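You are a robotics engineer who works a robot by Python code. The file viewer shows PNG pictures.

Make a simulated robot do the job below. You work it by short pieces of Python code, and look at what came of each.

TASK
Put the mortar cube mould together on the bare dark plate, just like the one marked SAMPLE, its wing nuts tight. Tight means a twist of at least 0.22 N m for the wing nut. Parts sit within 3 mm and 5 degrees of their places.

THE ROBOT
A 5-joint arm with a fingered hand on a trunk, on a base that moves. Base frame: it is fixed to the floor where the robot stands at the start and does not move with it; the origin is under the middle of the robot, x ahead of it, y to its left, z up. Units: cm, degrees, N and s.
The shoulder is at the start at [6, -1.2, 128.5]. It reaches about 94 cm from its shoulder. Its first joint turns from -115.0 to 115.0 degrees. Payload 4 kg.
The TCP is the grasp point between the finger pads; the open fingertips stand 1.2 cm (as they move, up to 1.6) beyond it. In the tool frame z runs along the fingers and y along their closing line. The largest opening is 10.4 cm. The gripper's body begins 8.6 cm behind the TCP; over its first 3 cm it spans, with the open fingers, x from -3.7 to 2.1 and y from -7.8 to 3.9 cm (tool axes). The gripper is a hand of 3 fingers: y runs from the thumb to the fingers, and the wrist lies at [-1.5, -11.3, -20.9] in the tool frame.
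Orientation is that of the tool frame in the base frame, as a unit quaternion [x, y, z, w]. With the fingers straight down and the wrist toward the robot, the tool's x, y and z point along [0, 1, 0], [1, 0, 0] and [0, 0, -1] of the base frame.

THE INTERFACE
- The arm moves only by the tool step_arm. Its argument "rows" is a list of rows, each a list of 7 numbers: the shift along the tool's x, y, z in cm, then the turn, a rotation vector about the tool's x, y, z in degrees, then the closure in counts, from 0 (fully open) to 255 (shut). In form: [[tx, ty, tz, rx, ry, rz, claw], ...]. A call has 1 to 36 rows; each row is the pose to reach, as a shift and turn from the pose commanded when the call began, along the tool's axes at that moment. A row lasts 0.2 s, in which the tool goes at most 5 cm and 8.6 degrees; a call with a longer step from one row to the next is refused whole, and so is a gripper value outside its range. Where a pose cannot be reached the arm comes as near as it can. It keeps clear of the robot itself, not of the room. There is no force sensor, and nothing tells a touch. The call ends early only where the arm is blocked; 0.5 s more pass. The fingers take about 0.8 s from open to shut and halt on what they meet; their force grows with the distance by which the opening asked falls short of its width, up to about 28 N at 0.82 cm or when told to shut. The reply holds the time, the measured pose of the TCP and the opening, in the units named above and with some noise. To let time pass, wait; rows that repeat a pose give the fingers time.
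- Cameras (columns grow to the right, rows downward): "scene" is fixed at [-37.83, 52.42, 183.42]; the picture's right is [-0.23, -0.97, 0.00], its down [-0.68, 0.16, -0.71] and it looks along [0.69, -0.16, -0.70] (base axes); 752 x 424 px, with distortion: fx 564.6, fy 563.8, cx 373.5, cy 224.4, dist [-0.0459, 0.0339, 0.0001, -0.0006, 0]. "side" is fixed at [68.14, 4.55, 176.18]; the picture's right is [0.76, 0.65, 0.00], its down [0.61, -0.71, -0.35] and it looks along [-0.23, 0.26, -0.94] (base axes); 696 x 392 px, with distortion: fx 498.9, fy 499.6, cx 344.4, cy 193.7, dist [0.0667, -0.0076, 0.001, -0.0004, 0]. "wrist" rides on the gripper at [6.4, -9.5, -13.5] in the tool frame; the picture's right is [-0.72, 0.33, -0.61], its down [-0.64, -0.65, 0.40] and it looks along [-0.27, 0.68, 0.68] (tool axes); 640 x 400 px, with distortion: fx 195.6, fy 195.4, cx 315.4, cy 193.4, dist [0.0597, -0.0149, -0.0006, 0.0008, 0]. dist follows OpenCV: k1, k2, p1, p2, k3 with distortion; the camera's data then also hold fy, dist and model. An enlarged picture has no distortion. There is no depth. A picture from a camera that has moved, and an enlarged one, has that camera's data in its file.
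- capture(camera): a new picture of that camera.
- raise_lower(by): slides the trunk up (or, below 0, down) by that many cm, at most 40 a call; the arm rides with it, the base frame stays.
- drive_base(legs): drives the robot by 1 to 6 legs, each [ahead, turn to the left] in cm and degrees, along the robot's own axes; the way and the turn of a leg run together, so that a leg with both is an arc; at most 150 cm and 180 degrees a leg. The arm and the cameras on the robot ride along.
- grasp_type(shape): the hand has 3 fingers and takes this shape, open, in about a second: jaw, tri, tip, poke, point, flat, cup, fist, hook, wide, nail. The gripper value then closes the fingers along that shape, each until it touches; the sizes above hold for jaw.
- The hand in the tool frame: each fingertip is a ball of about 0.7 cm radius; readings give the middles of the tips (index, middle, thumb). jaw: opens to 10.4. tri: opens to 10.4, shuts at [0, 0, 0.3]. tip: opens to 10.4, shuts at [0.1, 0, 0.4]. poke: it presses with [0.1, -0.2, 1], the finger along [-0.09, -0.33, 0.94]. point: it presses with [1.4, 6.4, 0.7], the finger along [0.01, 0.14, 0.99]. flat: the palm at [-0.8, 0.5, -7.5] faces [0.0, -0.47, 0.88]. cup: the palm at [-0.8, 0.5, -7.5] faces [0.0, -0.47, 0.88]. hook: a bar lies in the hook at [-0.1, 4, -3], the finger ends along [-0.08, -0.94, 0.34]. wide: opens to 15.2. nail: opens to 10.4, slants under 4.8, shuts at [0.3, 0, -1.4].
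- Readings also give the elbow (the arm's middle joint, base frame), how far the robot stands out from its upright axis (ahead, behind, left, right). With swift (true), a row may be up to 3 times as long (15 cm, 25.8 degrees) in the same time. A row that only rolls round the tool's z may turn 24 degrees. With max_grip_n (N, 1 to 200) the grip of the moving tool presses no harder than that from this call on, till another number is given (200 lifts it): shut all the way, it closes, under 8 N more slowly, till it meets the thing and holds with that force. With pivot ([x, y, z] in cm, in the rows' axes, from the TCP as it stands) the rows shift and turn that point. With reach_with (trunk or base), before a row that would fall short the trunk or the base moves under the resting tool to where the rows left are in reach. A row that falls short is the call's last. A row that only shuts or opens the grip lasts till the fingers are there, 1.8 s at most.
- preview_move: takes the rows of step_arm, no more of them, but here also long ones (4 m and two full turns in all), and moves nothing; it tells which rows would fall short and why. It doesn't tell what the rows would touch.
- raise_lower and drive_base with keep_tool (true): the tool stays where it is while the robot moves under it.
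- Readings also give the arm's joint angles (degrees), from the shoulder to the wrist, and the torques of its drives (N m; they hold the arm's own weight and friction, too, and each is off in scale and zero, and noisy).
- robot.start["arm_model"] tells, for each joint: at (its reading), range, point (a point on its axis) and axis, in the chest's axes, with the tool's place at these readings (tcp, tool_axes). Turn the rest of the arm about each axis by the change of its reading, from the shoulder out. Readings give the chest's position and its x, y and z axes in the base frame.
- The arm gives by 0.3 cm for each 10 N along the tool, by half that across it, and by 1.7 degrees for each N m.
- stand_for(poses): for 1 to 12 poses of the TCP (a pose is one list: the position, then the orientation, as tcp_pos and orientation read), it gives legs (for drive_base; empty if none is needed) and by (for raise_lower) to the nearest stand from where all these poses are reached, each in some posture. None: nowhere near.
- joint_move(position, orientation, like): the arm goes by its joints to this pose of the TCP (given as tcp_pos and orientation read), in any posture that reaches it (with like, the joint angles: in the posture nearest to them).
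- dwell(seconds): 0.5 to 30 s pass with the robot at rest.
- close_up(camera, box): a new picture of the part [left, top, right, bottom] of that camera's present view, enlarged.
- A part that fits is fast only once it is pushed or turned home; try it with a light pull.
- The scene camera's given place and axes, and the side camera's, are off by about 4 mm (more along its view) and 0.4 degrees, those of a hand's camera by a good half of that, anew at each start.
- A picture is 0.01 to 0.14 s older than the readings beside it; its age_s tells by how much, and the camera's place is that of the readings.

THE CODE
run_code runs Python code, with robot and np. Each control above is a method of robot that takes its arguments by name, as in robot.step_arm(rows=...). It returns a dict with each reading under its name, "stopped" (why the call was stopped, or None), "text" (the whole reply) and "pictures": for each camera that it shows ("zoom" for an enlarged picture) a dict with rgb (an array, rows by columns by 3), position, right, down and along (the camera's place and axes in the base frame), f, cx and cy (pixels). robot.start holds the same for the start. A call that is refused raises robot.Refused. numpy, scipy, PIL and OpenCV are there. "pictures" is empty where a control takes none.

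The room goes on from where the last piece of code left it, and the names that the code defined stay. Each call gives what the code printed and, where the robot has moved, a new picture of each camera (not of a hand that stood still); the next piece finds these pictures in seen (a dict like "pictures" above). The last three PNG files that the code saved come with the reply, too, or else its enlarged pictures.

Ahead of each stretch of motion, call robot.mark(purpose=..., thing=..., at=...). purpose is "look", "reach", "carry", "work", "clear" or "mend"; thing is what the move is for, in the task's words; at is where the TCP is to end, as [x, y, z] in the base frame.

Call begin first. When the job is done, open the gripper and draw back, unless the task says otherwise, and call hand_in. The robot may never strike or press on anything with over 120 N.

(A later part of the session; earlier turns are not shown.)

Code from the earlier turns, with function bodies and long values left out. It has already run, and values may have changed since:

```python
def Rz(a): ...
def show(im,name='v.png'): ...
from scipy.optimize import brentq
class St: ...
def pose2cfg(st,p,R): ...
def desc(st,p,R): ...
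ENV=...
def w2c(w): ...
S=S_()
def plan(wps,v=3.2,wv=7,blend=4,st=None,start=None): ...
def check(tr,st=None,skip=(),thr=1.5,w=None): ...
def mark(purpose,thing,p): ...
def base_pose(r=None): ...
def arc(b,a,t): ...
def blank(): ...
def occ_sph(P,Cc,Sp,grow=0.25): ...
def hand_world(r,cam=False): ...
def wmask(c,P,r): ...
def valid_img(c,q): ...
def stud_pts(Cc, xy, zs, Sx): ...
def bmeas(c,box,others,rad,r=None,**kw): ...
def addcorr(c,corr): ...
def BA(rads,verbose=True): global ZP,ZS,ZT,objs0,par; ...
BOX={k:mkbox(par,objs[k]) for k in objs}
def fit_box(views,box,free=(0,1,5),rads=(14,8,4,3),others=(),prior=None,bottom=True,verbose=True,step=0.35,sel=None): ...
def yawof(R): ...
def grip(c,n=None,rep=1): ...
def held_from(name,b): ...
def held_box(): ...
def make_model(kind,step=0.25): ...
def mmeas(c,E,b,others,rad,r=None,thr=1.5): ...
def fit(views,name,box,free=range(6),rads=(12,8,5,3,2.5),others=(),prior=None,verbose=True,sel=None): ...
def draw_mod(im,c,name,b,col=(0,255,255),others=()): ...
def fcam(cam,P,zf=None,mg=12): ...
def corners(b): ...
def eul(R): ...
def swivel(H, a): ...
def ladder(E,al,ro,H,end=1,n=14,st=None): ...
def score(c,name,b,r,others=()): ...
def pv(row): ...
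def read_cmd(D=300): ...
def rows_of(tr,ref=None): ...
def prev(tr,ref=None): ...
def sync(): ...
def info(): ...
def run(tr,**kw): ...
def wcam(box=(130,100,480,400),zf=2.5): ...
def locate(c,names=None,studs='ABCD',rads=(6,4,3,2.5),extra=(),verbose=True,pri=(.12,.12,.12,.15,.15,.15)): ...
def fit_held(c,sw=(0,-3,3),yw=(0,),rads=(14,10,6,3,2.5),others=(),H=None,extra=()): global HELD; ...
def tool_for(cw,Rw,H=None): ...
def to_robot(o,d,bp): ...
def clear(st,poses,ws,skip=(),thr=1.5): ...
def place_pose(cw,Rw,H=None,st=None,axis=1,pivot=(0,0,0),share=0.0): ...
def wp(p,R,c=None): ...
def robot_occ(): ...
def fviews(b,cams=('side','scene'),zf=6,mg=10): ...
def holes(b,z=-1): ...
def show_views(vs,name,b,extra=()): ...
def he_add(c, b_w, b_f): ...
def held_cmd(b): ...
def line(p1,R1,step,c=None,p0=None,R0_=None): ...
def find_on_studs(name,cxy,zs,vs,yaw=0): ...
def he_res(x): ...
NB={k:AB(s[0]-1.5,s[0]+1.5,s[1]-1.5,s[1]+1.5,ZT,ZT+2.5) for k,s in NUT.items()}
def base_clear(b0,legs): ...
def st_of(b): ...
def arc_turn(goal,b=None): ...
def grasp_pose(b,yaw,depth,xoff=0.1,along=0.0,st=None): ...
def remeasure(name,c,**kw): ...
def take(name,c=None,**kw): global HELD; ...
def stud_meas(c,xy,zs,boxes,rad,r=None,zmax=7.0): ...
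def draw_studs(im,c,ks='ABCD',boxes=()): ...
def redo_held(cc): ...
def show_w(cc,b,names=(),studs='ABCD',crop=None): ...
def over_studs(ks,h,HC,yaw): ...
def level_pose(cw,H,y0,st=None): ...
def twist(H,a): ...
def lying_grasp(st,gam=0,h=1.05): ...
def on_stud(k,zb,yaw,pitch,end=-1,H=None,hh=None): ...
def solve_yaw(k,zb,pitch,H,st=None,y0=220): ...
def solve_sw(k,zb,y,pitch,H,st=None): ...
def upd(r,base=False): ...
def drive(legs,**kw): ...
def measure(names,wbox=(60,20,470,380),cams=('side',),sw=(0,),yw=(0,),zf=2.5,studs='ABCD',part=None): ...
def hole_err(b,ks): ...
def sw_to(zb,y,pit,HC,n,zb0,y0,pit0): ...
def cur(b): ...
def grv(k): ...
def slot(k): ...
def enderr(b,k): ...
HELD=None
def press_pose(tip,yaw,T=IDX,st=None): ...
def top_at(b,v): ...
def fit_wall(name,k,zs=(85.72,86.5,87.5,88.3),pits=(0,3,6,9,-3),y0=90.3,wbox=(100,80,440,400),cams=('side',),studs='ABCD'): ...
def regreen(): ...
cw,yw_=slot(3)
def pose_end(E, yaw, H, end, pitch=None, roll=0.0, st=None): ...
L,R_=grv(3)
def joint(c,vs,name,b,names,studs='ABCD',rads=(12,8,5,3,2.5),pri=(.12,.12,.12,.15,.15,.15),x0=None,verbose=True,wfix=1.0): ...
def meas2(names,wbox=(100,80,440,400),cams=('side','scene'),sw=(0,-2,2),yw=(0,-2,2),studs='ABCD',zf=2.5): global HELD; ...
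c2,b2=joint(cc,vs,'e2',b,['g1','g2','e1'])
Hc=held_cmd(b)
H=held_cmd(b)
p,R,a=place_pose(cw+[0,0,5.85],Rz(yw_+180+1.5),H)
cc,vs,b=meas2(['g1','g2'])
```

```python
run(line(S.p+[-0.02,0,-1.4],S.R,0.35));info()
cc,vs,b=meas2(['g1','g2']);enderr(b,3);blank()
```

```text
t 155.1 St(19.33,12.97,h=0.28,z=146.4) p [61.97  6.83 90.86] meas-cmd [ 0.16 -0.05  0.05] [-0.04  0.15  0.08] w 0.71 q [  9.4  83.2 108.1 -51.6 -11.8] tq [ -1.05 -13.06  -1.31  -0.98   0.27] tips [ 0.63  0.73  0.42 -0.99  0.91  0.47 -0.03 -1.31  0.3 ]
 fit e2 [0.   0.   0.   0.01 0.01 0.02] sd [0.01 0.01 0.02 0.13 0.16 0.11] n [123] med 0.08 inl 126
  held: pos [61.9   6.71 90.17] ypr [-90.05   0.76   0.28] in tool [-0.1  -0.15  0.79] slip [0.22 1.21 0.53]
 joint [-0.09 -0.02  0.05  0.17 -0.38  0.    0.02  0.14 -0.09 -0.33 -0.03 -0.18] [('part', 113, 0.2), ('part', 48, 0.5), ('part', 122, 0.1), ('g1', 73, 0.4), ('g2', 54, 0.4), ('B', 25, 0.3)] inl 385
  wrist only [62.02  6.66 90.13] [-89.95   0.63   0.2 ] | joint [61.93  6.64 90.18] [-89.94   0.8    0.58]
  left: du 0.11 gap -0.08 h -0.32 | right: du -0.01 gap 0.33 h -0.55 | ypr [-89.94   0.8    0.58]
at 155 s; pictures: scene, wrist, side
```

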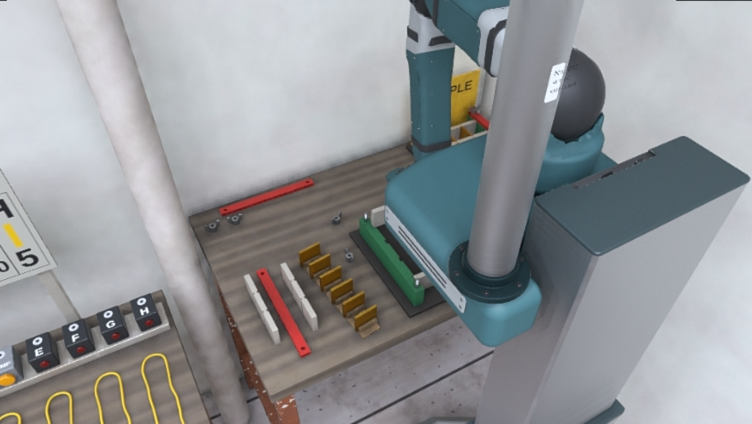

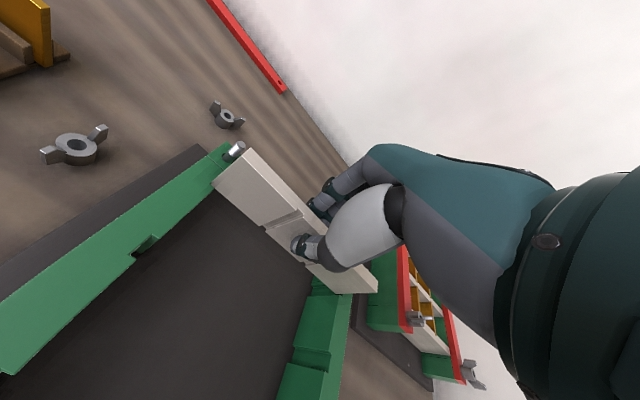

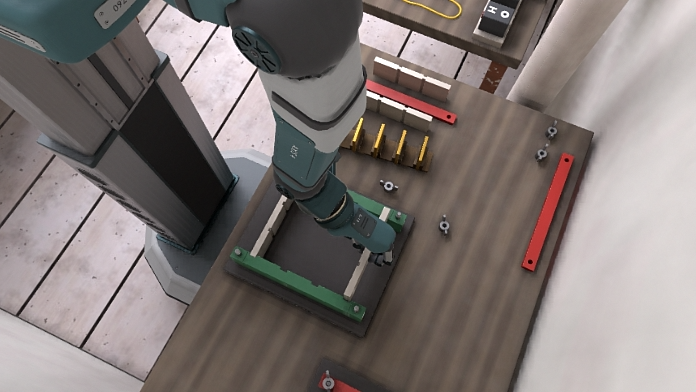

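```python
p1=S.p+[-0.03,-0.17,0]
run([(p1,S.R,S.c)]*2+line(p1+[0,0,-1.6],S.R,0.4,p0=p1));info()
cc,vs,b=meas2(['g1','g2']);enderr(b,3);blank()
```

```text
t 156.5 St(19.35,12.95,h=0.28,z=146.4) p [61.94  6.66 89.26] meas-cmd [ 0.03  0.09 -0.09] [ 0.08  0.28 -0.11] w 0.71 q [  9.7  85.9 105.4 -51.6 -12. ] tq [ -0.49 -13.45  -1.19  -1.15   0.19] tips [ 0.63  0.73  0.42 -0.99  0.91  0.47 -0.03 -1.31  0.3 ]
 fit e2 [-0.    0.    0.    0.02 -0.01  0.01] sd [0.02 0.01 0.02 0.16 0.16 0.13] n [118] med 0.08 inl 120
  held: pos [61.95  6.64 88.53] ypr [-89.77   0.05   0.51] in tool [-0.1  -0.14  0.79] slip [-0.26 -0.66 -0.27]
 joint [-0.07 -0.01  0.02  0.12 -0.14  0.04  0.01  0.07 -0.07 -0.09 -0.01 -0.12] [('part', 112, 0.2), ('part', 40, 0.2), ('part', 113, 0.1), ('g1', 53, 0.4), ('g2', 64, 0.3), ('B', 53, 0.4), ('C', 18, 0.4)] inl 421
  wrist only [61.95  6.46 88.55] [-89.77  -0.12   0.38] | joint [61.88  6.45 88.58] [-89.73  -0.     0.52]
  left: du 0.02 gap 0.14 h -2.04 | right: du -0.04 gap 0.10 h -2.04 | ypr [-89.73  -0.     0.52]
at 157 s; pictures: scene, wrist, side
```

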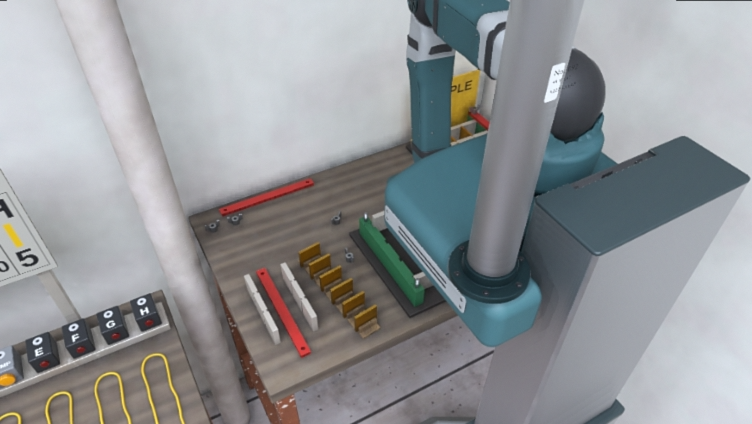

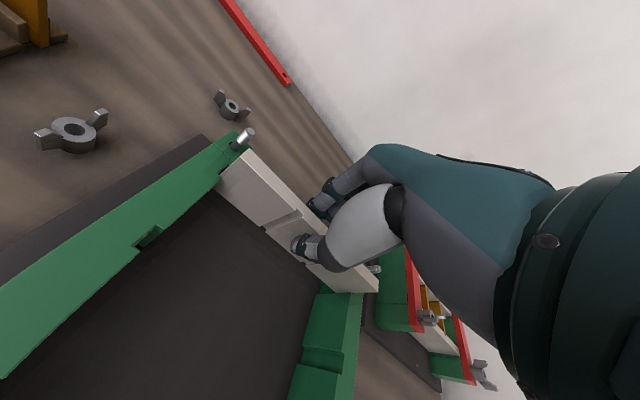

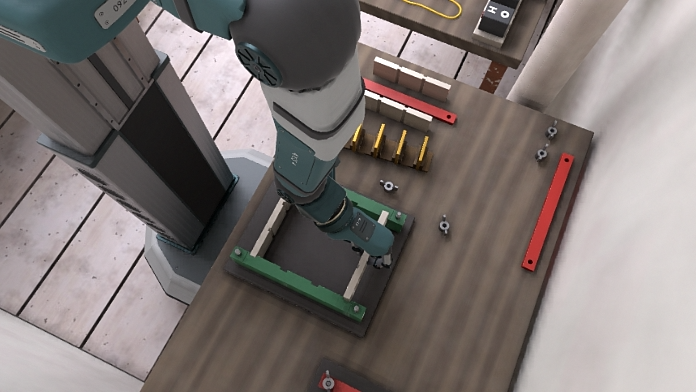

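```python
run(line(S.p+[0,0,-1.5],S.R,0.5));info()
cc,vs,b=meas2(['g1','g2']);enderr(b,3)
L,R_=grv(3);dv=(L[1]+R_[1])/2-(b[0]+b[1]@[0,0,-2.445])[1]
if abs(eul(b[1])[1])<1.5 and b[0][2]<87.25:
    p1=S.p+[0,np.clip(dv,-0.15,0.15),0]
    run([(p1+[0,0,-0.1],S.R,S.c)]+line(p1+[0,0,85.72-b[0][2]-0.02],S.R,0.5,p0=p1));info()
    cc,vs,b=meas2(['g1','g2']);enderr(b,3)
show_views(vs,'e2',b,extra=('g1','g2'))
```

```text
t 158.3 St(19.37,12.92,h=0.28,z=146.4) p [61.94  6.66 87.76] meas-cmd [ 0.12  0.03 -0.09] [-0.12  0.15 -0.02] w 0.63 q [  9.8  88.3 103.  -51.6 -12. ] tq [ -0.1  -13.73  -0.92  -1.13   0.15] tips [ 0.6   0.83  0.35 -1.18  0.95  0.41 -0.03 -1.31  0.3 ]
 fit e2 [-0.01  0.    0.01  0.08 -0.07  0.08] sd [0.02 0.01 0.03 0.21 0.19 0.18] n [102] med 0.08 inl 104
  held: pos [61.82  6.55 87.12] ypr [-89.97  -0.42   0.15] in tool [-0.09 -0.12  0.82] slip [ 0.43 -0.46  0.15]
 joint [-0.01  0.    0.01  0.11 -0.    0.12  0.   -0.    0.    0.02  0.04  0.03] [('part', 118, 0.2), ('part', 28, 0.3), ('part', 107, 0.1), ('g1', 52, 0.5), ('g2', 66, 0.2), ('B', 46, 0.4), ('C', 25, 0.3)] inl 414
  wrist only [61.88  6.41 87.05] [-90.07  -0.55   0.2 ] | joint [61.86  6.41 87.06] [-89.95  -0.45   0.2 ]
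  left: du 0.02 gap 0.20 h -3.62 | right: du -0.10 gap 0.04 h -3.49 | ypr [-89.95  -0.45   0.2 ]
t 159.5 St(19.39,12.92,h=0.28,z=146.4) p [61.94  6.74 86.4 ] meas-cmd [-0.02 -0.1   0.05] [-0.02  0.14  0.  ] w 0.62 q [  9.6  90.5 100.6 -51.4 -12. ] tq [ -0.44 -12.52  -1.16  -0.87   0.25] tips [ 0.67  0.96  0.38 -1.18  0.95  0.41 -0.03 -1.31  0.3 ]
 fit e2 [ 0.    0.   -0.   -0.01 -0.   -0.01] sd [0.02 0.01 0.03 0.2  0.19 0.16] n [103] med 0.11 inl 106
  held: pos [61.93  6.63 85.67] ypr [-89.73   0.63   0.03] in tool [-0.07 -0.11  0.91] slip [ 0.1   1.02 -0.27]
 joint [-0.07 -0.02  0.08 -0.28 -0.08 -0.23  0.03 -0.01  0.    0.05  0.12  0.02] [('part', 97, 0.2), ('part', 35, 0.1), ('part', 102, 0.1), ('g1', 71, 0.3), ('g2', 78, 0.3), ('B', 44, 0.4), ('C', 35, 0.3)] inl 428
  wrist only [61.93  6.55 85.69] [-89.71   0.5    0.05] | joint [61.86  6.53 85.76] [-89.95   0.21   0.13]
  left: du 0.02 gap 0.05 h -4.82 | right: du -0.11 gap 0.19 h -4.88 | ypr [-89.95   0.21   0.13]
at 160 s; pictures: scene, wrist, side, v.png
```

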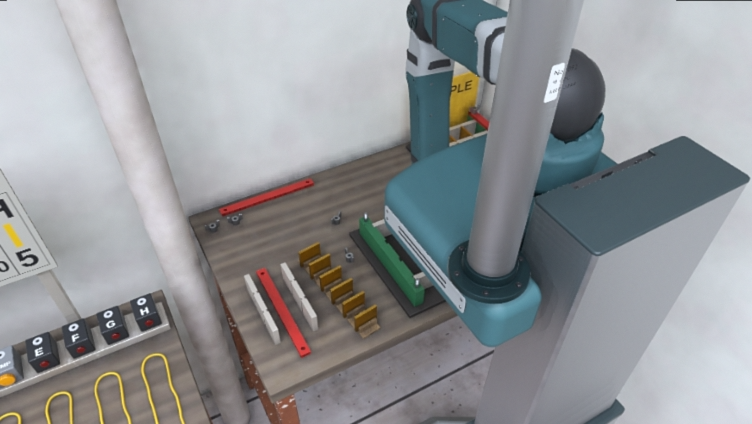

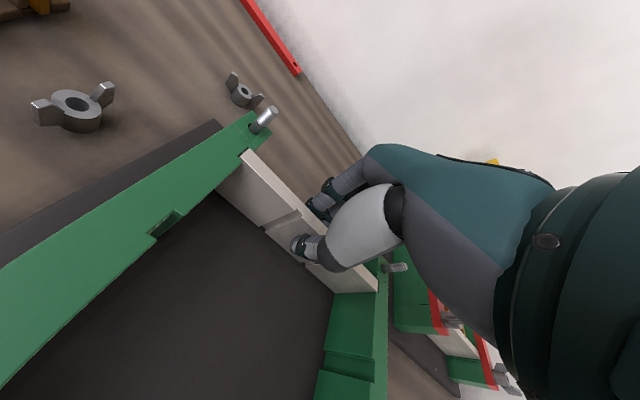

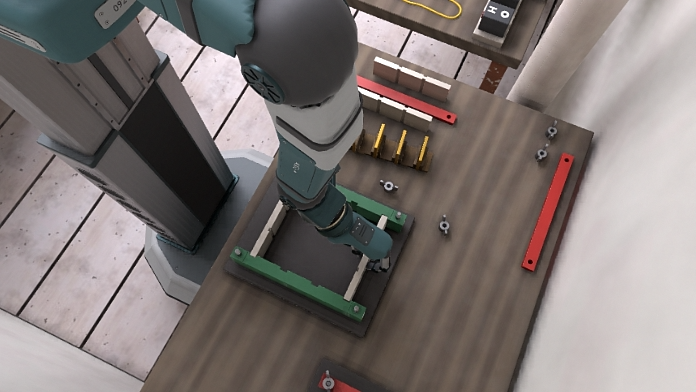

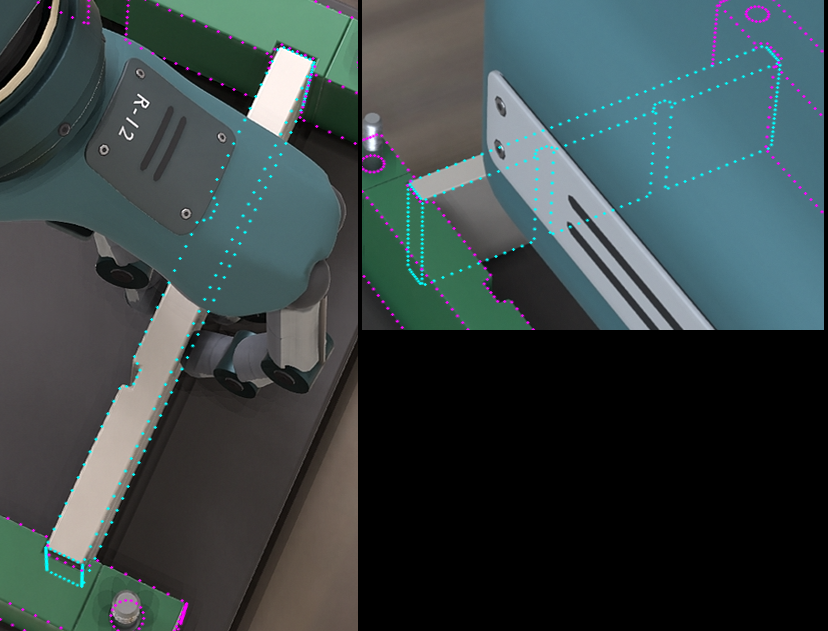

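```python
be2=(np.array([b[0][0],b[0][1],85.72]),Rz(yawof(b[1])),b[2])
def mism(name,k,u1,tw=2.0,v1=13.0,yo=0,dep=2.0,z=146.4,verbose=False):
    st=St(u1,v1,0,z);B=BOX[name];pg,Rg,ph=grasp_pose(B,90+yo,dep,0.15,st=st)
    Hh=(name,Rg.T@(B[0]-pg),Rg.T@Rz(yo-tw)@B[1],B[2]);cw,yw=slot(k)
    p,R,a=place_pose(cw+[0,0,5],Rz(yw+180),Hh,st)
    if verbose:
        print(name,k,'u1 %.1f phi %.1f pitch %.1f'%(u1,ph,a));print('   pick ',desc(st,pg,Rg));print('   high ',desc(st,p+[0,0,4],R));print('   place',desc(st,p-[0,0,5],R))
    return a
for name,k in(('m2',2),('m1',1),('m1',2),('m2',1)):
    u=brentq(lambda u:mism(name,k,u),25,44);mism(name,k,u,verbose=True);print('   dpitch/du',mism(name,k,u+1))
```

```text
m2 2 u1 39.8 phi 18.2 pitch 0.0
   pick  al 41 ro -29 q [-67.  95. 107. -62. -29.] wrist [ 49.   35.2 105.6] wrad 24.0 err 0.00
   high  al 41 ro -29 q [ 20.  99. 140. -99. -29.] wrist [ 44.2  11.4 115.7] wrad 4.7 err 0.00
   place al 41 ro -29 q [ 20. 110. 123. -93. -29.] wrist [ 44.2  11.4 106.7] wrad 4.7 err 0.00
   dpitch/du -1.9873614980558267
m1 1 u1 38.7 phi 24.2 pitch 0.0
   pick  al 43 ro -37 q [-61. 101. 113. -78. -37.] wrist [ 46.2  26.8 104.9] wrad 15.7 err 0.00
   high  al 43 ro -37 q [  26.  110.  139. -112.  -37.] wrist [ 37.9  13.4 115.1] wrad -0.9 err 0.00
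   place al 43 ro -37 q [  26.  119.  122. -104.  -37.] wrist [ 37.9  13.4 106.1] wrad -0.9 err 0.00
   dpitch/du -3.0414528730009502
m1 2 u1 41.4 phi 19.9 pitch 0.0
   pick  al 41 ro -31 q [-66. 101. 115. -77. -31.] wrist [ 47.7  26.8 105.4] wrad 15.1 err 0.00
   high  al 41 ro -31 q [  22.  102.  140. -103.  -31.] wrist [ 44.1  11.9 115.6] wrad 2.9 err 0.00
   place al 41 ro -31 q [ 22. 113. 123. -97. -31.] wrist [ 44.1  11.9 106.6] wrad 2.9 err 0.00
   dpitch/du -2.4726291218985645
m2 1 u1 36.9 phi 21.6 pitch 0.0
   pick  al 42 ro -33 q [-64.  95. 105. -62. -33.] wrist [ 47.8  35.2 105.2] wrad 24.7 err 0.00
   high  al 42 ro -33 q [  24.  106.  140. -107.  -33.] wrist [ 37.9  12.6 115.4] wrad 1.1 err 0.00
   place al 42 ro -33 q [  24.  115.  122. -100.  -33.] wrist [ 37.9  12.6 106.4] wrad 1.1 err 0.00
   dpitch/du -2.3904616653009567
at 160 s; pictures: none, as the robot has not moved
```

```python
BOX['e2']=be2;HELD=None
print(list(ENV),list(NB))
for k in('m1','m2'):
    v_=fviews(BOX[k]);bb=fit(v_,k,BOX[k],free=(0,1,5),rads=(5,3,2.5),others=[BOX[j] for j in BOX if j not in(k,'plate')]);BOX[k]=bb
u1=39.4;du=u1-S.st.J[0];stn=St(u1,S.st.J[1]+du*np.sin(np.radians(S.st.h)),S.st.h,S.st.J[2]);print(stn)
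pg,Rg,ph=grasp_pose(BOX['m2'],90,2.0,0.15,st=stn);off=stn.J-S.st.J
ph_=pg+[0,0,5.0]-off
co=w2c(2.6);a0,r0=pose2cfg(S.st,S.p,S.R);a1,r1=pose2cfg(S.st,ph_,Rg)
def polar(az,r,z,st=None): st=st or S.st;return np.array([st.J[0]+r*np.cos(np.radians(az)),st.J[1]+r*np.sin(np.radians(az)),z])
tr=[(S.p,S.R,co)]*2+plan([(S.p+[0,0,6.5],a0,r0,co),(polar(15,40,95),a0,r0*0.7+r1*0.3,co),(polar(42,37.5,94),a1,r0*0.3+r1*0.7,w2c(3.0)),(ph_,a1,r1,w2c(3.0))],v=4,wv=8,blend=4,start=[*S.p,a0,r0,co])
ok=check(tr,thr=2.0);print(base_clear(base_pose(),[[du,0]]))
print(clear(stn,[(ph_+off*t,Rg) for t in np.linspace(0,1,12)],[3.0]*12,(),3.0))
blank()
```

```text
['table', 'backwall', 'rwall', 'sample', 'sign', 'pillar', 't2', 'rack', 'studA', 'studB', 'studC', 'studD'] ['n1', 'n2', 'n3', 'n4']
 fit m1 [-0.02 -0.    0.01] sd [0.01 0.   0.03] n [133, 179] med 0.19 inl 306
 fit m2 [-0.02  0.   -0.01] sd [0.01 0.   0.03] n [139, 186] med 0.19 inl 305
St(39.40,13.02,h=0.28,z=146.4)
19 rows q [-67.  77. 101. -64. -29.] [ 10.  91. 122. -52. -12.] OK {'e2': (0.57, 2, 22)}
(array([33.41, 13.07,  0.4 ]), np.float64(6.15102691766068), np.float64(1.5688663619017262))
{'m2': (2.43, 7, 0)}
at 160 s; pictures: none, as the robot has not moved
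```

```python
mark('clear','white end wall',S.p+[0,0,6.5])
run(tr[:5]) if False else None
mark('reach','white middle wall',pg)
run(tr);drive([[du,0]]);info()
pg,Rg,ph=grasp_pose(BOX['m2'],90,2.0,0.15);print(pg,ph)
c=wcam((100,60,440,400),2.5);cc=locate(c,names=['m1','m2','r1'],studs='');im=cc['rgb'].copy()
for k in('m1','m2','r1'): draw_mod(im,cc,k,BOX[k],others=[BOX[j] for j in BOX if j!=k])
show(im)
```

```text
base [33.02 12.97  0.2 ]
 sync: meas-cmd [-0.15 -0.17  0.11] [-0.03 -0.09  0.07] planres 0.07
St(39.15,13.00,h=0.19,z=146.6) planres 0.02
t 166.6 St(39.15,13.00,h=0.19,z=146.6) p [54.09 46.5  90.18] meas-cmd [-0.15 -0.17  0.11] [-0.03 -0.09  0.07] w 2.79 q [-66.5  86.7 115.9 -63.7 -29.5] tq [ -0.23 -11.33   1.01  -0.72   0.09] tips [ 0.6   2.21  0.42 -1.13  2.14  0.37  0.03 -2.37  0.22]
[54.09 46.51 85.2 ] 18.970779210831868
 locate [-0.1  -0.19  0.08  0.93 -0.02  0.74] {'m1': (40, 0.6), 'm2': (89, 0.4), 'r1': (152, 0.1)} tcp-cmd [-0.09 -0.08  0.08] [-0.81 -0.8  -0.35]
at 167 s; pictures: scene, wrist, side, v.png
```

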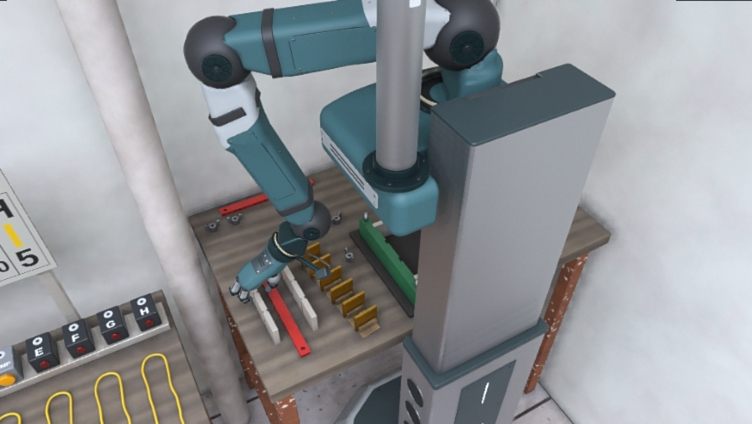

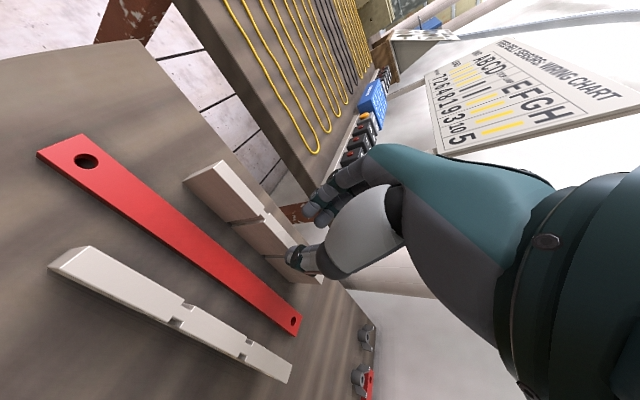

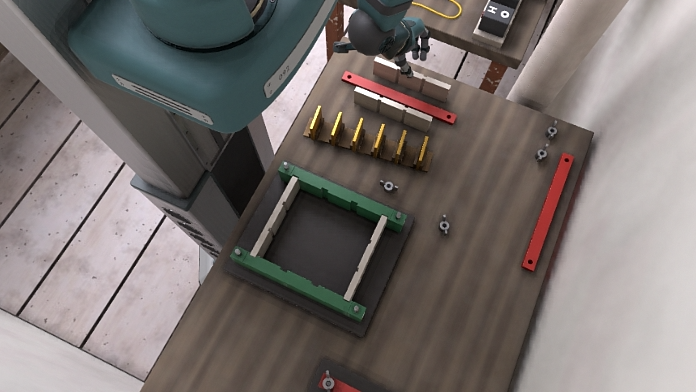

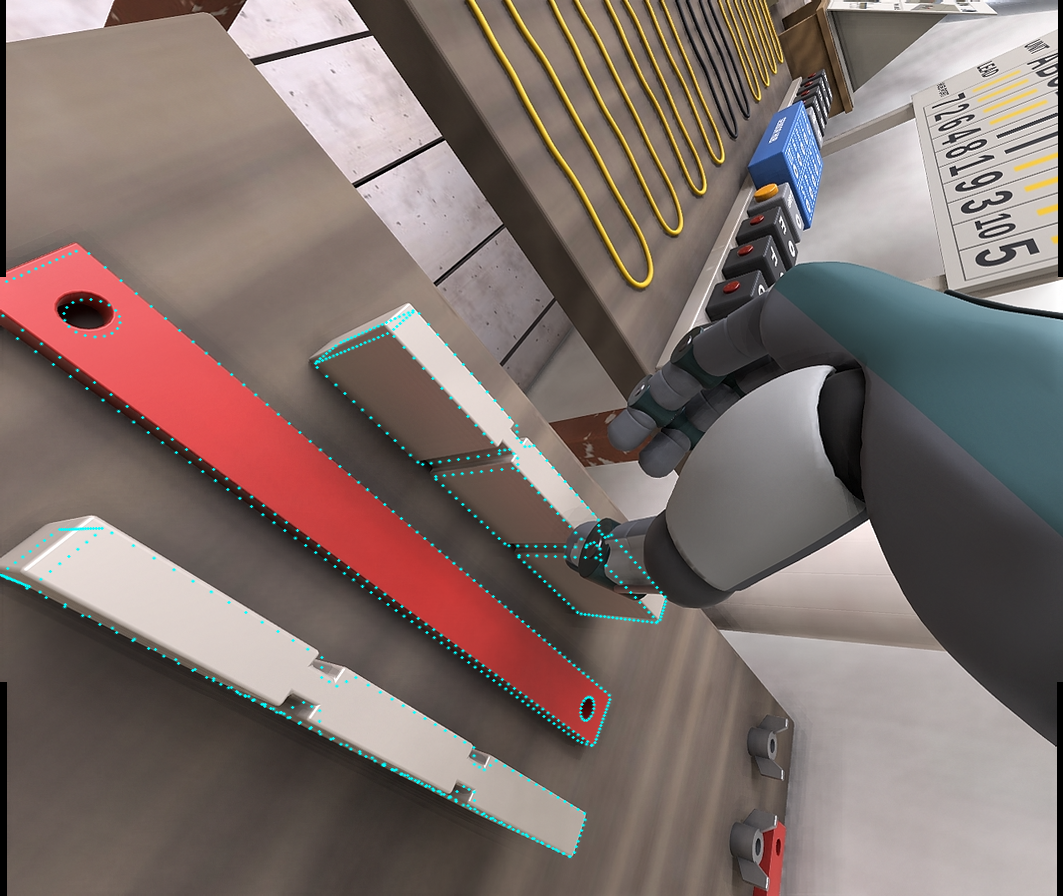

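```python
cc=locate(c,names=['m1','m2','r1'],studs='',rads=(25,18,12,8,5,3,2.5),pri=(.3,.3,.2,.2,.2,.2));im=cc['rgb'].copy()
for k in('m1','m2','r1'): draw_mod(im,cc,k,BOX[k],others=[BOX[j] for j in BOX if j!=k])
show(im,'w.png')
def remould(names,cams=('side',),free=(0,1,5)):
    vs=fviews((np.array([52.6,6.45,86]),np.eye(3),(27,21.5,6)),cams=cams)
    for k in names:
        bb=fit(vs,k,BOX[k],free=free,rads=(6,4,3,2.5),others=[BOX[j] for j in BOX if j not in(k,'plate')],verbose=False);print(' ',k,bb[0],eul(bb[1]),'inl',fit.inl)
        if fit.inl>25: BOX[k]=bb
    im=vs[0][0]['rgb'].copy()
    for k in names: draw_mod(im,vs[0][0],k,BOX[k],others=[BOX[j] for j in BOX if j!=k])
    return im
show(remould(['g1','g2','e1','e2']))
```

```text
locate [ 0.05  0.35  0.08  0.08 -0.1  -0.02] {'m1': (106, 0.3), 'm2': (163, 0.2), 'r1': (186, 0.3)} tcp-cmd [ 0.21 -0.18  0.1 ] [ 0.03 -0.06 -0.09]
  g1 [52.66 -2.77 85.72] [-179.91    0.      0.  ] inl 165
  g2 [52.53 15.71 85.72] [ 0.   -0.08 -0.12] inl 177
  e1 [43.25  6.35 85.72] [90.21  0.    0.  ] inl 144
  e2 [61.84  6.49 85.72] [-89.91   0.     0.  ] inl 87
at 167 s; pictures: w.png, v.png
```

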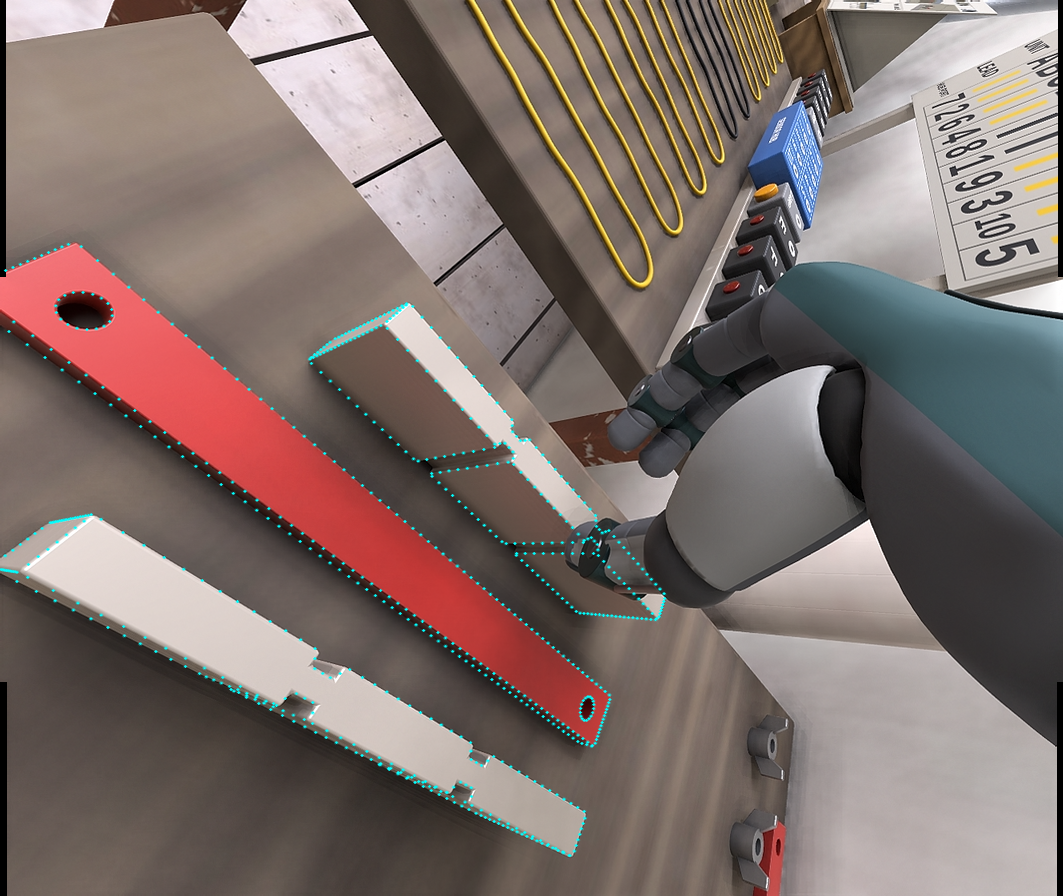

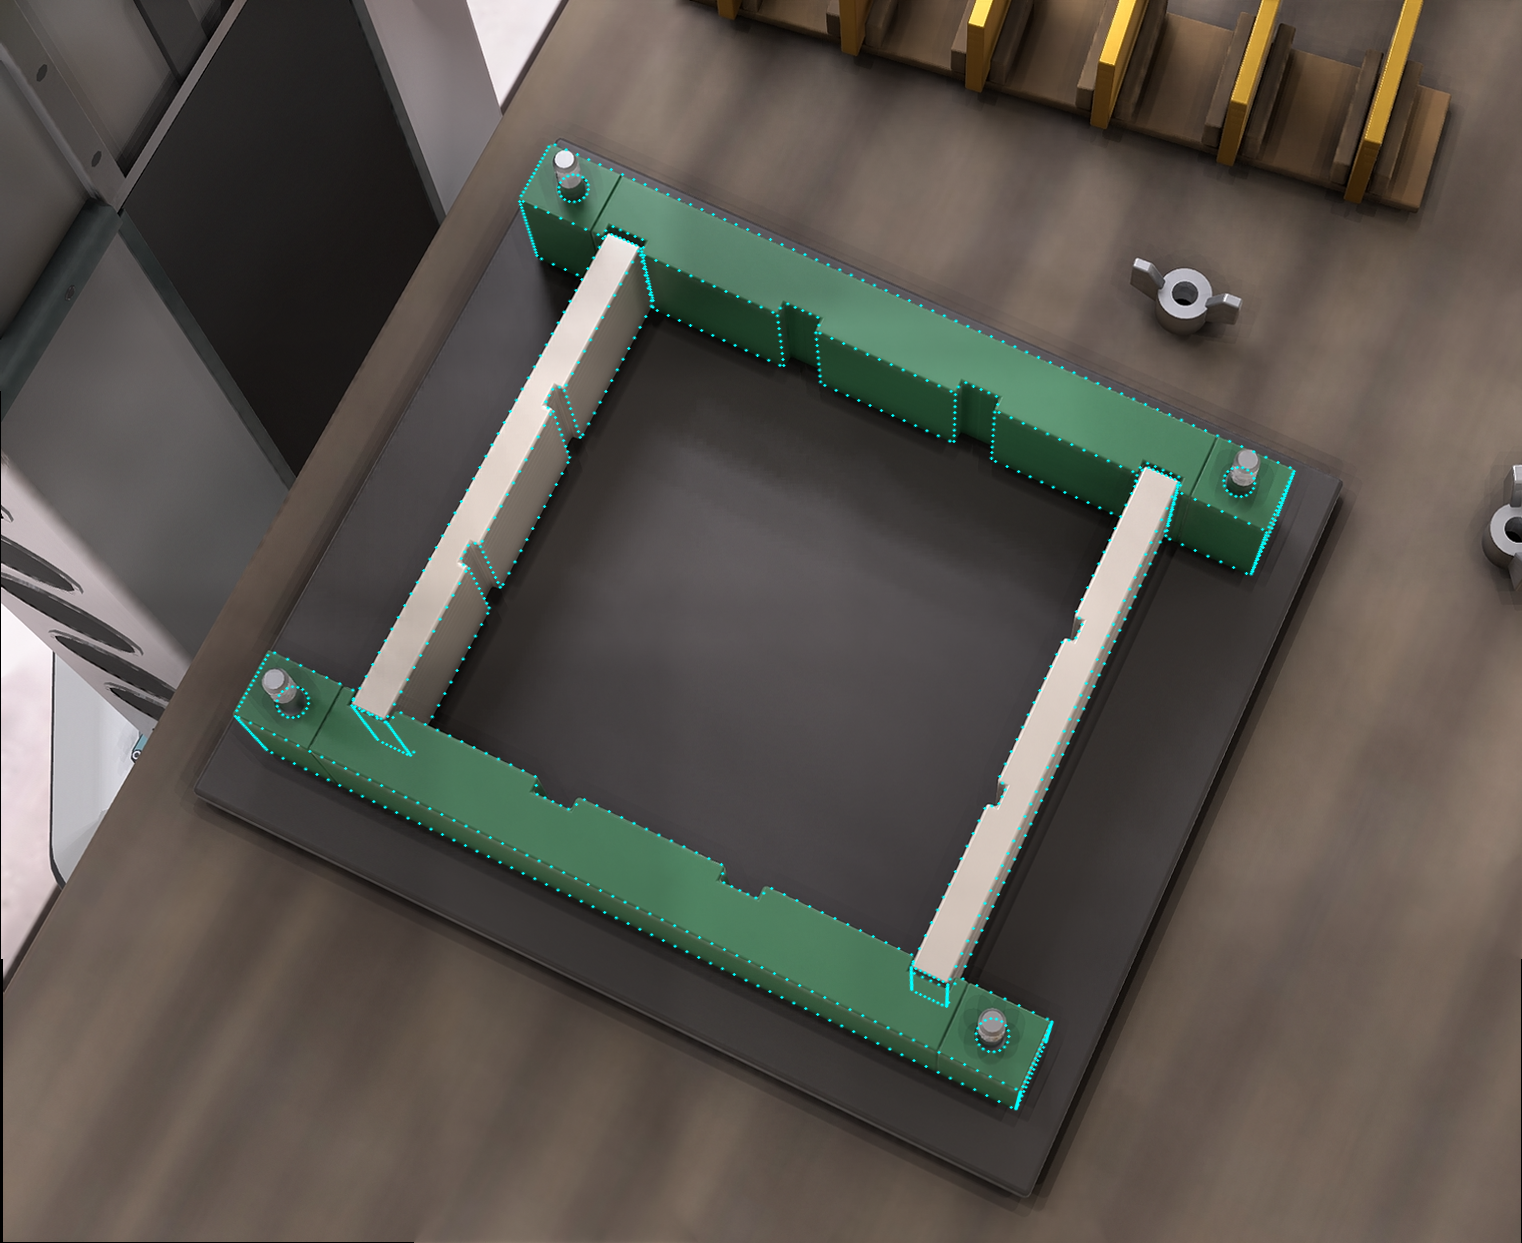

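```python
OFF=cc['tp']-S.p
run(line(pg-OFF*[1,0.7,0.5],Rg,1.4));grip(w2c(0.2));info()
take('m2');HELD=(HELD[0],HELD[1]-S.R.T@OFF,HELD[2],HELD[3]);mark('carry','white middle wall',[55.7,7,86.4])
run(line(S.p+[0,0,0.8],S.R,0.4)+line(S.p+[0,0,3.0],S.R,1.1,p0=S.p+[0,0,0.8]));info()
c=wcam((130,80,430,380),2.5);b=fit_held(c,sw=(0,-3,3),yw=(0,-3,3,6))
vs=fviews(b);c2,b=joint(c,vs,'m2',b,['m1','r1'],'',pri=(.3,.3,.2,.2,.2,.2));print(b[0],eul(b[1]));H=held_cmd(b)
show_views(vs,'m2',b)
cw,yw_=slot(2);p,R,a=place_pose(cw+[0,0,5.4],Rz(yw_+180),H);print(a,desc(S.st,p,R))
```

```text
t 170.0 St(39.22,13.09,h=0.17,z=146.4) p [53.88 46.64 85.15] meas-cmd [ 0.05 -0.1  -0.03] [ 0.07  0.09 -0.25] w 0.61 q [-66.7  95.  106.6 -62.6 -29.3] tq [ -0.16 -12.09   1.27  -0.93   0.11] tips [ 0.59  0.96  0.42 -1.1   1.03  0.34  0.01 -1.19  0.3 ]
t 171.6 St(39.22,13.09,h=0.17,z=146.4) p [53.88 46.64 88.15] meas-cmd [ 0.1  -0.05  0.06] [ 0.05 -0.04 -0.27] w 0.71 q [-66.7  89.9 112.3 -63.1 -29.4] tq [ -0.23 -11.6    0.55  -0.98   0.08] tips [ 0.65  0.87  0.38 -1.1   1.03  0.34  0.01 -1.19  0.3 ]
 fit m2 [ 0.    0.   -0.   -0.    0.03  0.02] sd [0.01 0.02 0.02 0.15 0.11 0.1 ] n [139] med 0.08 inl 139
  held: pos [54.11 46.73 87.62] ypr [ 0.89  0.97 -1.41] in tool [ 0.09 -0.01  0.68] slip [ 1.05  0.9  -1.39]
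 joint [ 0.29 -0.21  0.    0.05 -0.17 -0.07  0.04  0.35 -0.02 -0.02 -0.13  0.01] [('part', 102, 0.4), ('part', 116, 0.2), ('part', 138, 0.1), ('m1', 84, 0.3), ('r1', 192, 0.2)] inl 597
[54.39 46.52 87.62] [ 0.82  0.79 -1.36]
3.4994553739866956 al 41 ro -25 q [ 20. 103. 133. -97. -25.] wrist [ 44.   11.4 111.9] wrad 5.1 err 0.00
at 172 s; pictures: scene, wrist, side, v.png
```

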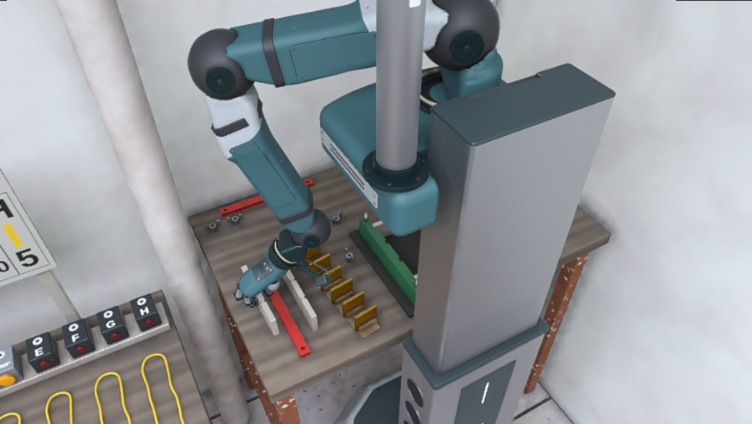

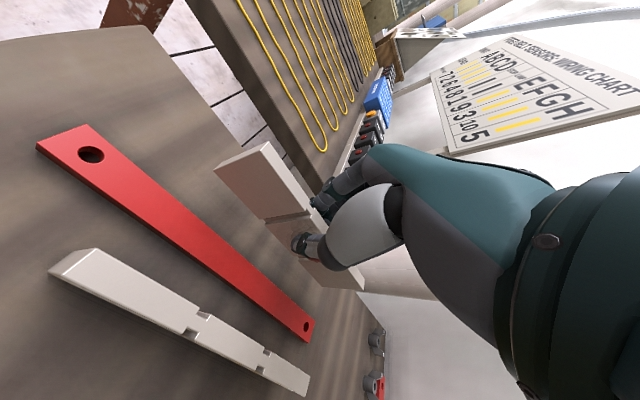

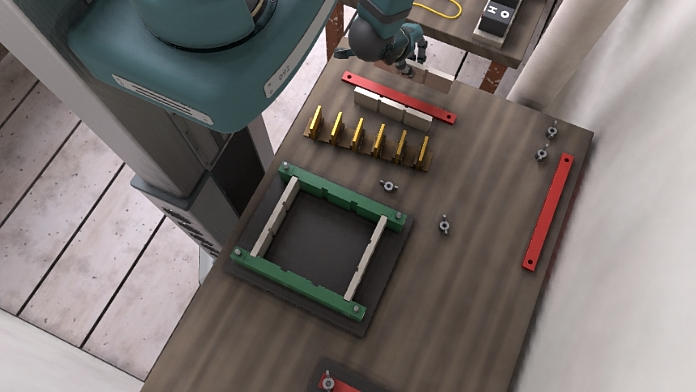

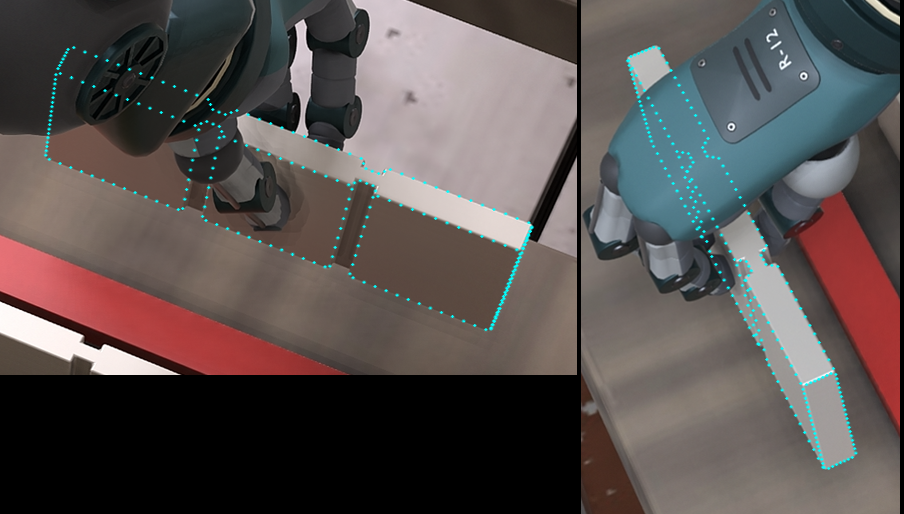

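```python
OW=np.array([0.29,-0.2,0])
def carry_tr(p,R,zc,v=3.6,wv=8,n=4,blend=2.5,lift=None):
    # up to height zc, swing about J1, down to p
    a0,r0=pose2cfg(S.st,S.p,S.R);a1,r1=pose2cfg(S.st,p,R);d0=S.p-S.st.J;d1=p-S.st.J
    z0,z1=np.degrees(np.arctan2(d0[1],d0[0])),np.degrees(np.arctan2(d1[1],d1[0]));q0,q1=np.hypot(*d0[:2]),np.hypot(*d1[:2])
    W=[(polar(z0+(z1-z0)*t,q0+(q1-q0)*t,zc if(t>0 or lift is None) else lift),a0+(a1-a0)*t,r0+(r1-r0)*t,None) for t in np.linspace(0,1,n+1)]
    return plan(W+[(p,a1,r1,None)],v=v,wv=wv,blend=blend)
H=HELD
p,R,a=place_pose(cw-OW+[0,0,4.89+1.2],Rz(yw_+180),H);print(p,a)
tr=carry_tr(p,R,95.2,lift=92.5);ok=check(tr,thr=1.5);print(prev(tr))
if ok:
    run(tr);info()
    c=wcam((60,40,440,400),2.5);b=fit_held(c,sw=(0,-2,2),yw=(0,-3,3));cc=locate(c,names=['g1','g2','e1','e2'],rads=(25,18,12,8,5,3,2.5),pri=(.3,.3,.2,.2,.2,.2));b=redo_held(cc);enderr(b,2)
    show_w(cc,b,['g1','g2','e1','e2'])
```

```text
[55.4   6.78 92.49] 3.183222871031109
17 rows q [-67.  82. 114. -99. -29.] [ 21. 103. 139. -63. -25.] OK {'held-studB': (1.28, 10), 'held-g1': (0.73, 16)}
['every row is in reach']
t 175.4 St(39.22,13.08,h=0.17,z=146.4) p [55.4   6.78 92.49] meas-cmd [-0.01  0.01  0.01] [ 0.1  -0.06 -0.22] w 0.71 q [ 21.2 102.7 134.1 -98.2 -25.4] tq [-0.44 -8.48  6.03 -0.93  0.07] tips [ 0.65  0.87  0.38 -1.1   1.03  0.34  0.01 -1.19  0.3 ]
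 fit m2 [ 0.    0.   -0.   -0.    0.04  0.  ] sd [0.02 0.01 0.03 0.15 0.19 0.12] n [120] med 0.18 inl 118
  held: pos [55.29  6.73 91.86] ypr [-89.9    3.63  -0.32] in tool [ 0.07 -0.01  0.72] slip [ 0.4   0.35 -0.12]
 locate [ 0.14 -0.01  0.07  0.11  0.04  0.17] {'g1': (77, 0.3), 'g2': (96, 0.4), 'e1': (44, 0.3), 'e2': (23, 0.5), 'B': (31, 0.4)} tcp-cmd [-0.04 -0.04  0.15] [-0.04  0.08 -0.31]
  left: du -0.30 gap -0.14 h 1.84 | right: du -0.40 gap 0.43 h 0.80 | ypr [-89.9    3.52  -0.5 ]
at 175 s; pictures: scene, wrist, side, v.png
```

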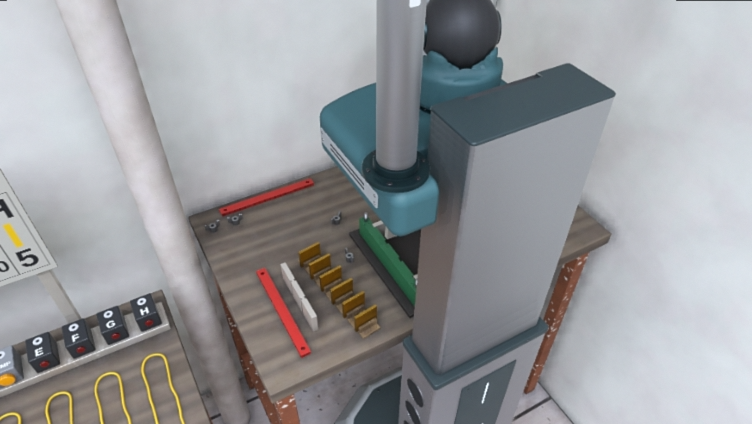

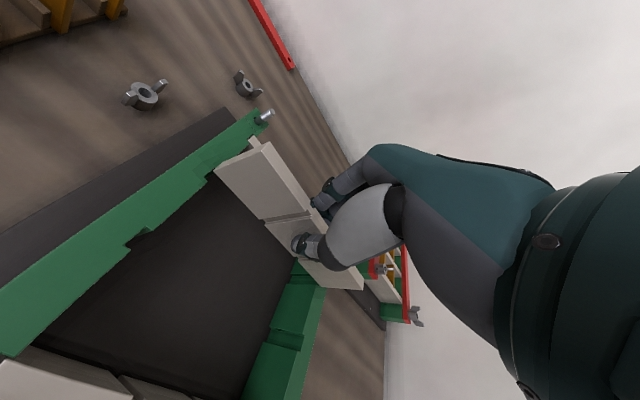

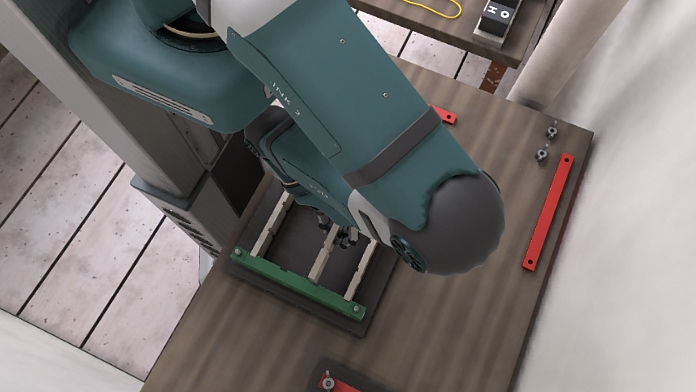

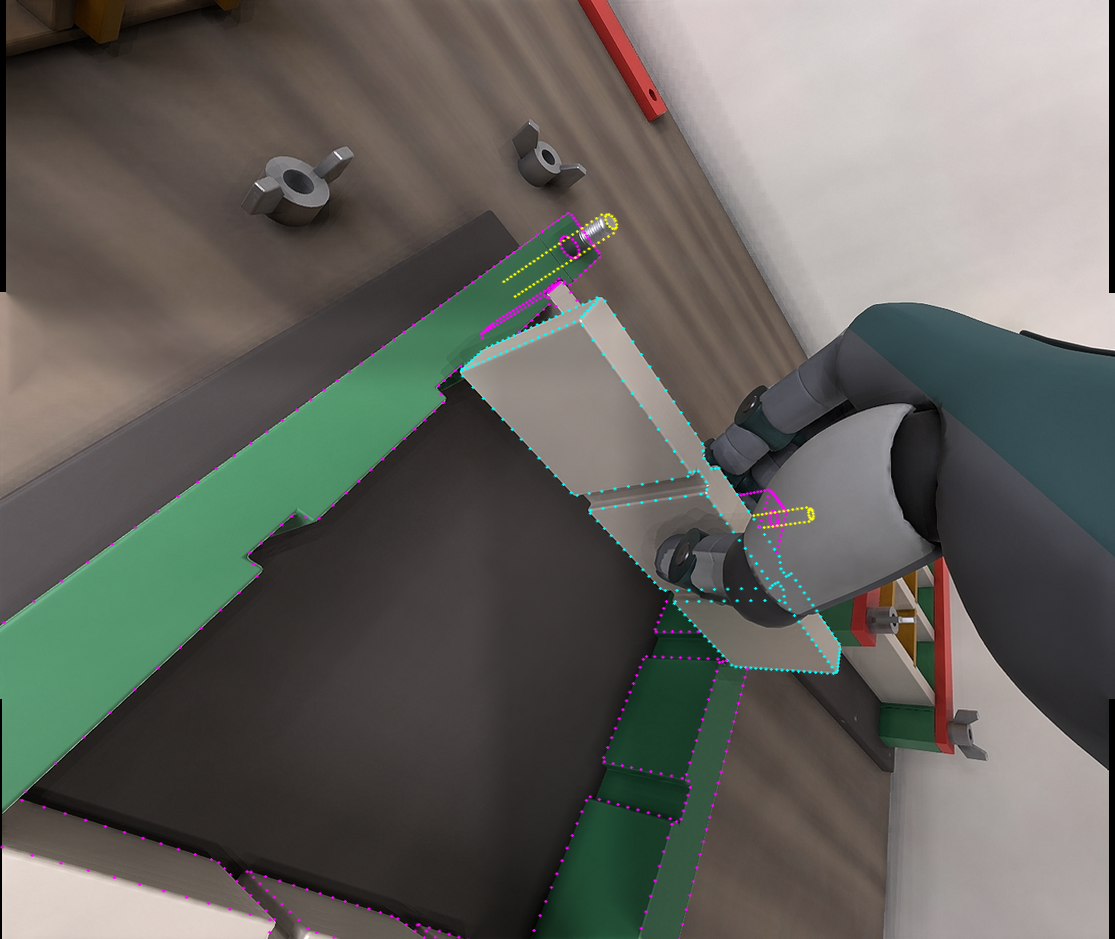

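```python
vs=fviews(b,cams=('side',));c2,b=joint(cc,vs,'m2',b,['g1','g2','e1','e2']);enderr(b,2);H=held_cmd(b)
L,R_=grv(2)
p,R,a=pose_end([R_[0],R_[1]+0.14,88.17+0.3],yw_+180,H,1);print(p-S.p,a)
run(line(p,R,0.3));info()
NM=['g1','g2','e1','e2']
cc,vs,b=meas2(NM,cams=('side',));enderr(b,2);show_views(vs,'m2',b,extra=('g1','g2'))
```

```text
joint [ 0.   -0.01 -0.01  0.17 -0.15  0.06  0.02  0.    0.01  0.    0.06 -0.  ] [('part', 101, 0.2), ('part', 121, 0.2), ('g1', 76, 0.3), ('g2', 103, 0.3), ('e1', 45, 0.3), ('e2', 24, 0.3), ('B', 33, 0.3)] inl 448
  left: du -0.30 gap -0.13 h 1.86 | right: du -0.38 gap 0.43 h 0.77 | ypr [-89.83   3.69  -0.35]
[ 0.32 -0.26 -0.56] 3.1015142950624757
t 176.4 St(39.22,13.07,h=0.17,z=146.4) p [55.72  6.53 91.93] meas-cmd [0.06 0.03 0.06] [-0.03  0.13 -0.01] w 0.71 q [ 21.1 103.1 132.8 -97.8 -26.1] tq [-0.4  -8.15  5.59 -0.99  0.15] tips [ 0.65  0.87  0.38 -1.1   1.03  0.34  0.01 -1.19  0.3 ]
 fit m2 [ 0.01 -0.   -0.01 -0.    0.02 -0.  ] sd [0.02 0.01 0.03 0.14 0.2  0.13] n [115] med 0.14 inl 114
  held: pos [55.79  6.44 91.36] ypr [-89.28   2.99  -0.2 ] in tool [ 0.07 -0.01  0.72] slip [-0.01  0.03  0.  ]
 joint [-0.02 -0.    0.01  0.12 -0.21  0.11 -0.    0.01  0.   -0.03  0.    0.01] [('part', 109, 0.1), ('part', 111, 0.1), ('g1', 79, 0.4), ('g2', 91, 0.4), ('e1', 27, 0.3), ('e2', 14, 0.1), ('B', 33, 0.3)] inl 421
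  wrist only [55.75  6.39 91.41] [-89.31   2.96  -0.33] | joint [55.73  6.39 91.42] [-89.19   3.08  -0.12]
  left: du -0.03 gap 0.10 h 1.26 | right: du 0.08 gap 0.19 h 0.35 | ypr [-89.19   3.08  -0.12]
at 176 s; pictures: scene, wrist, side, v.png
```

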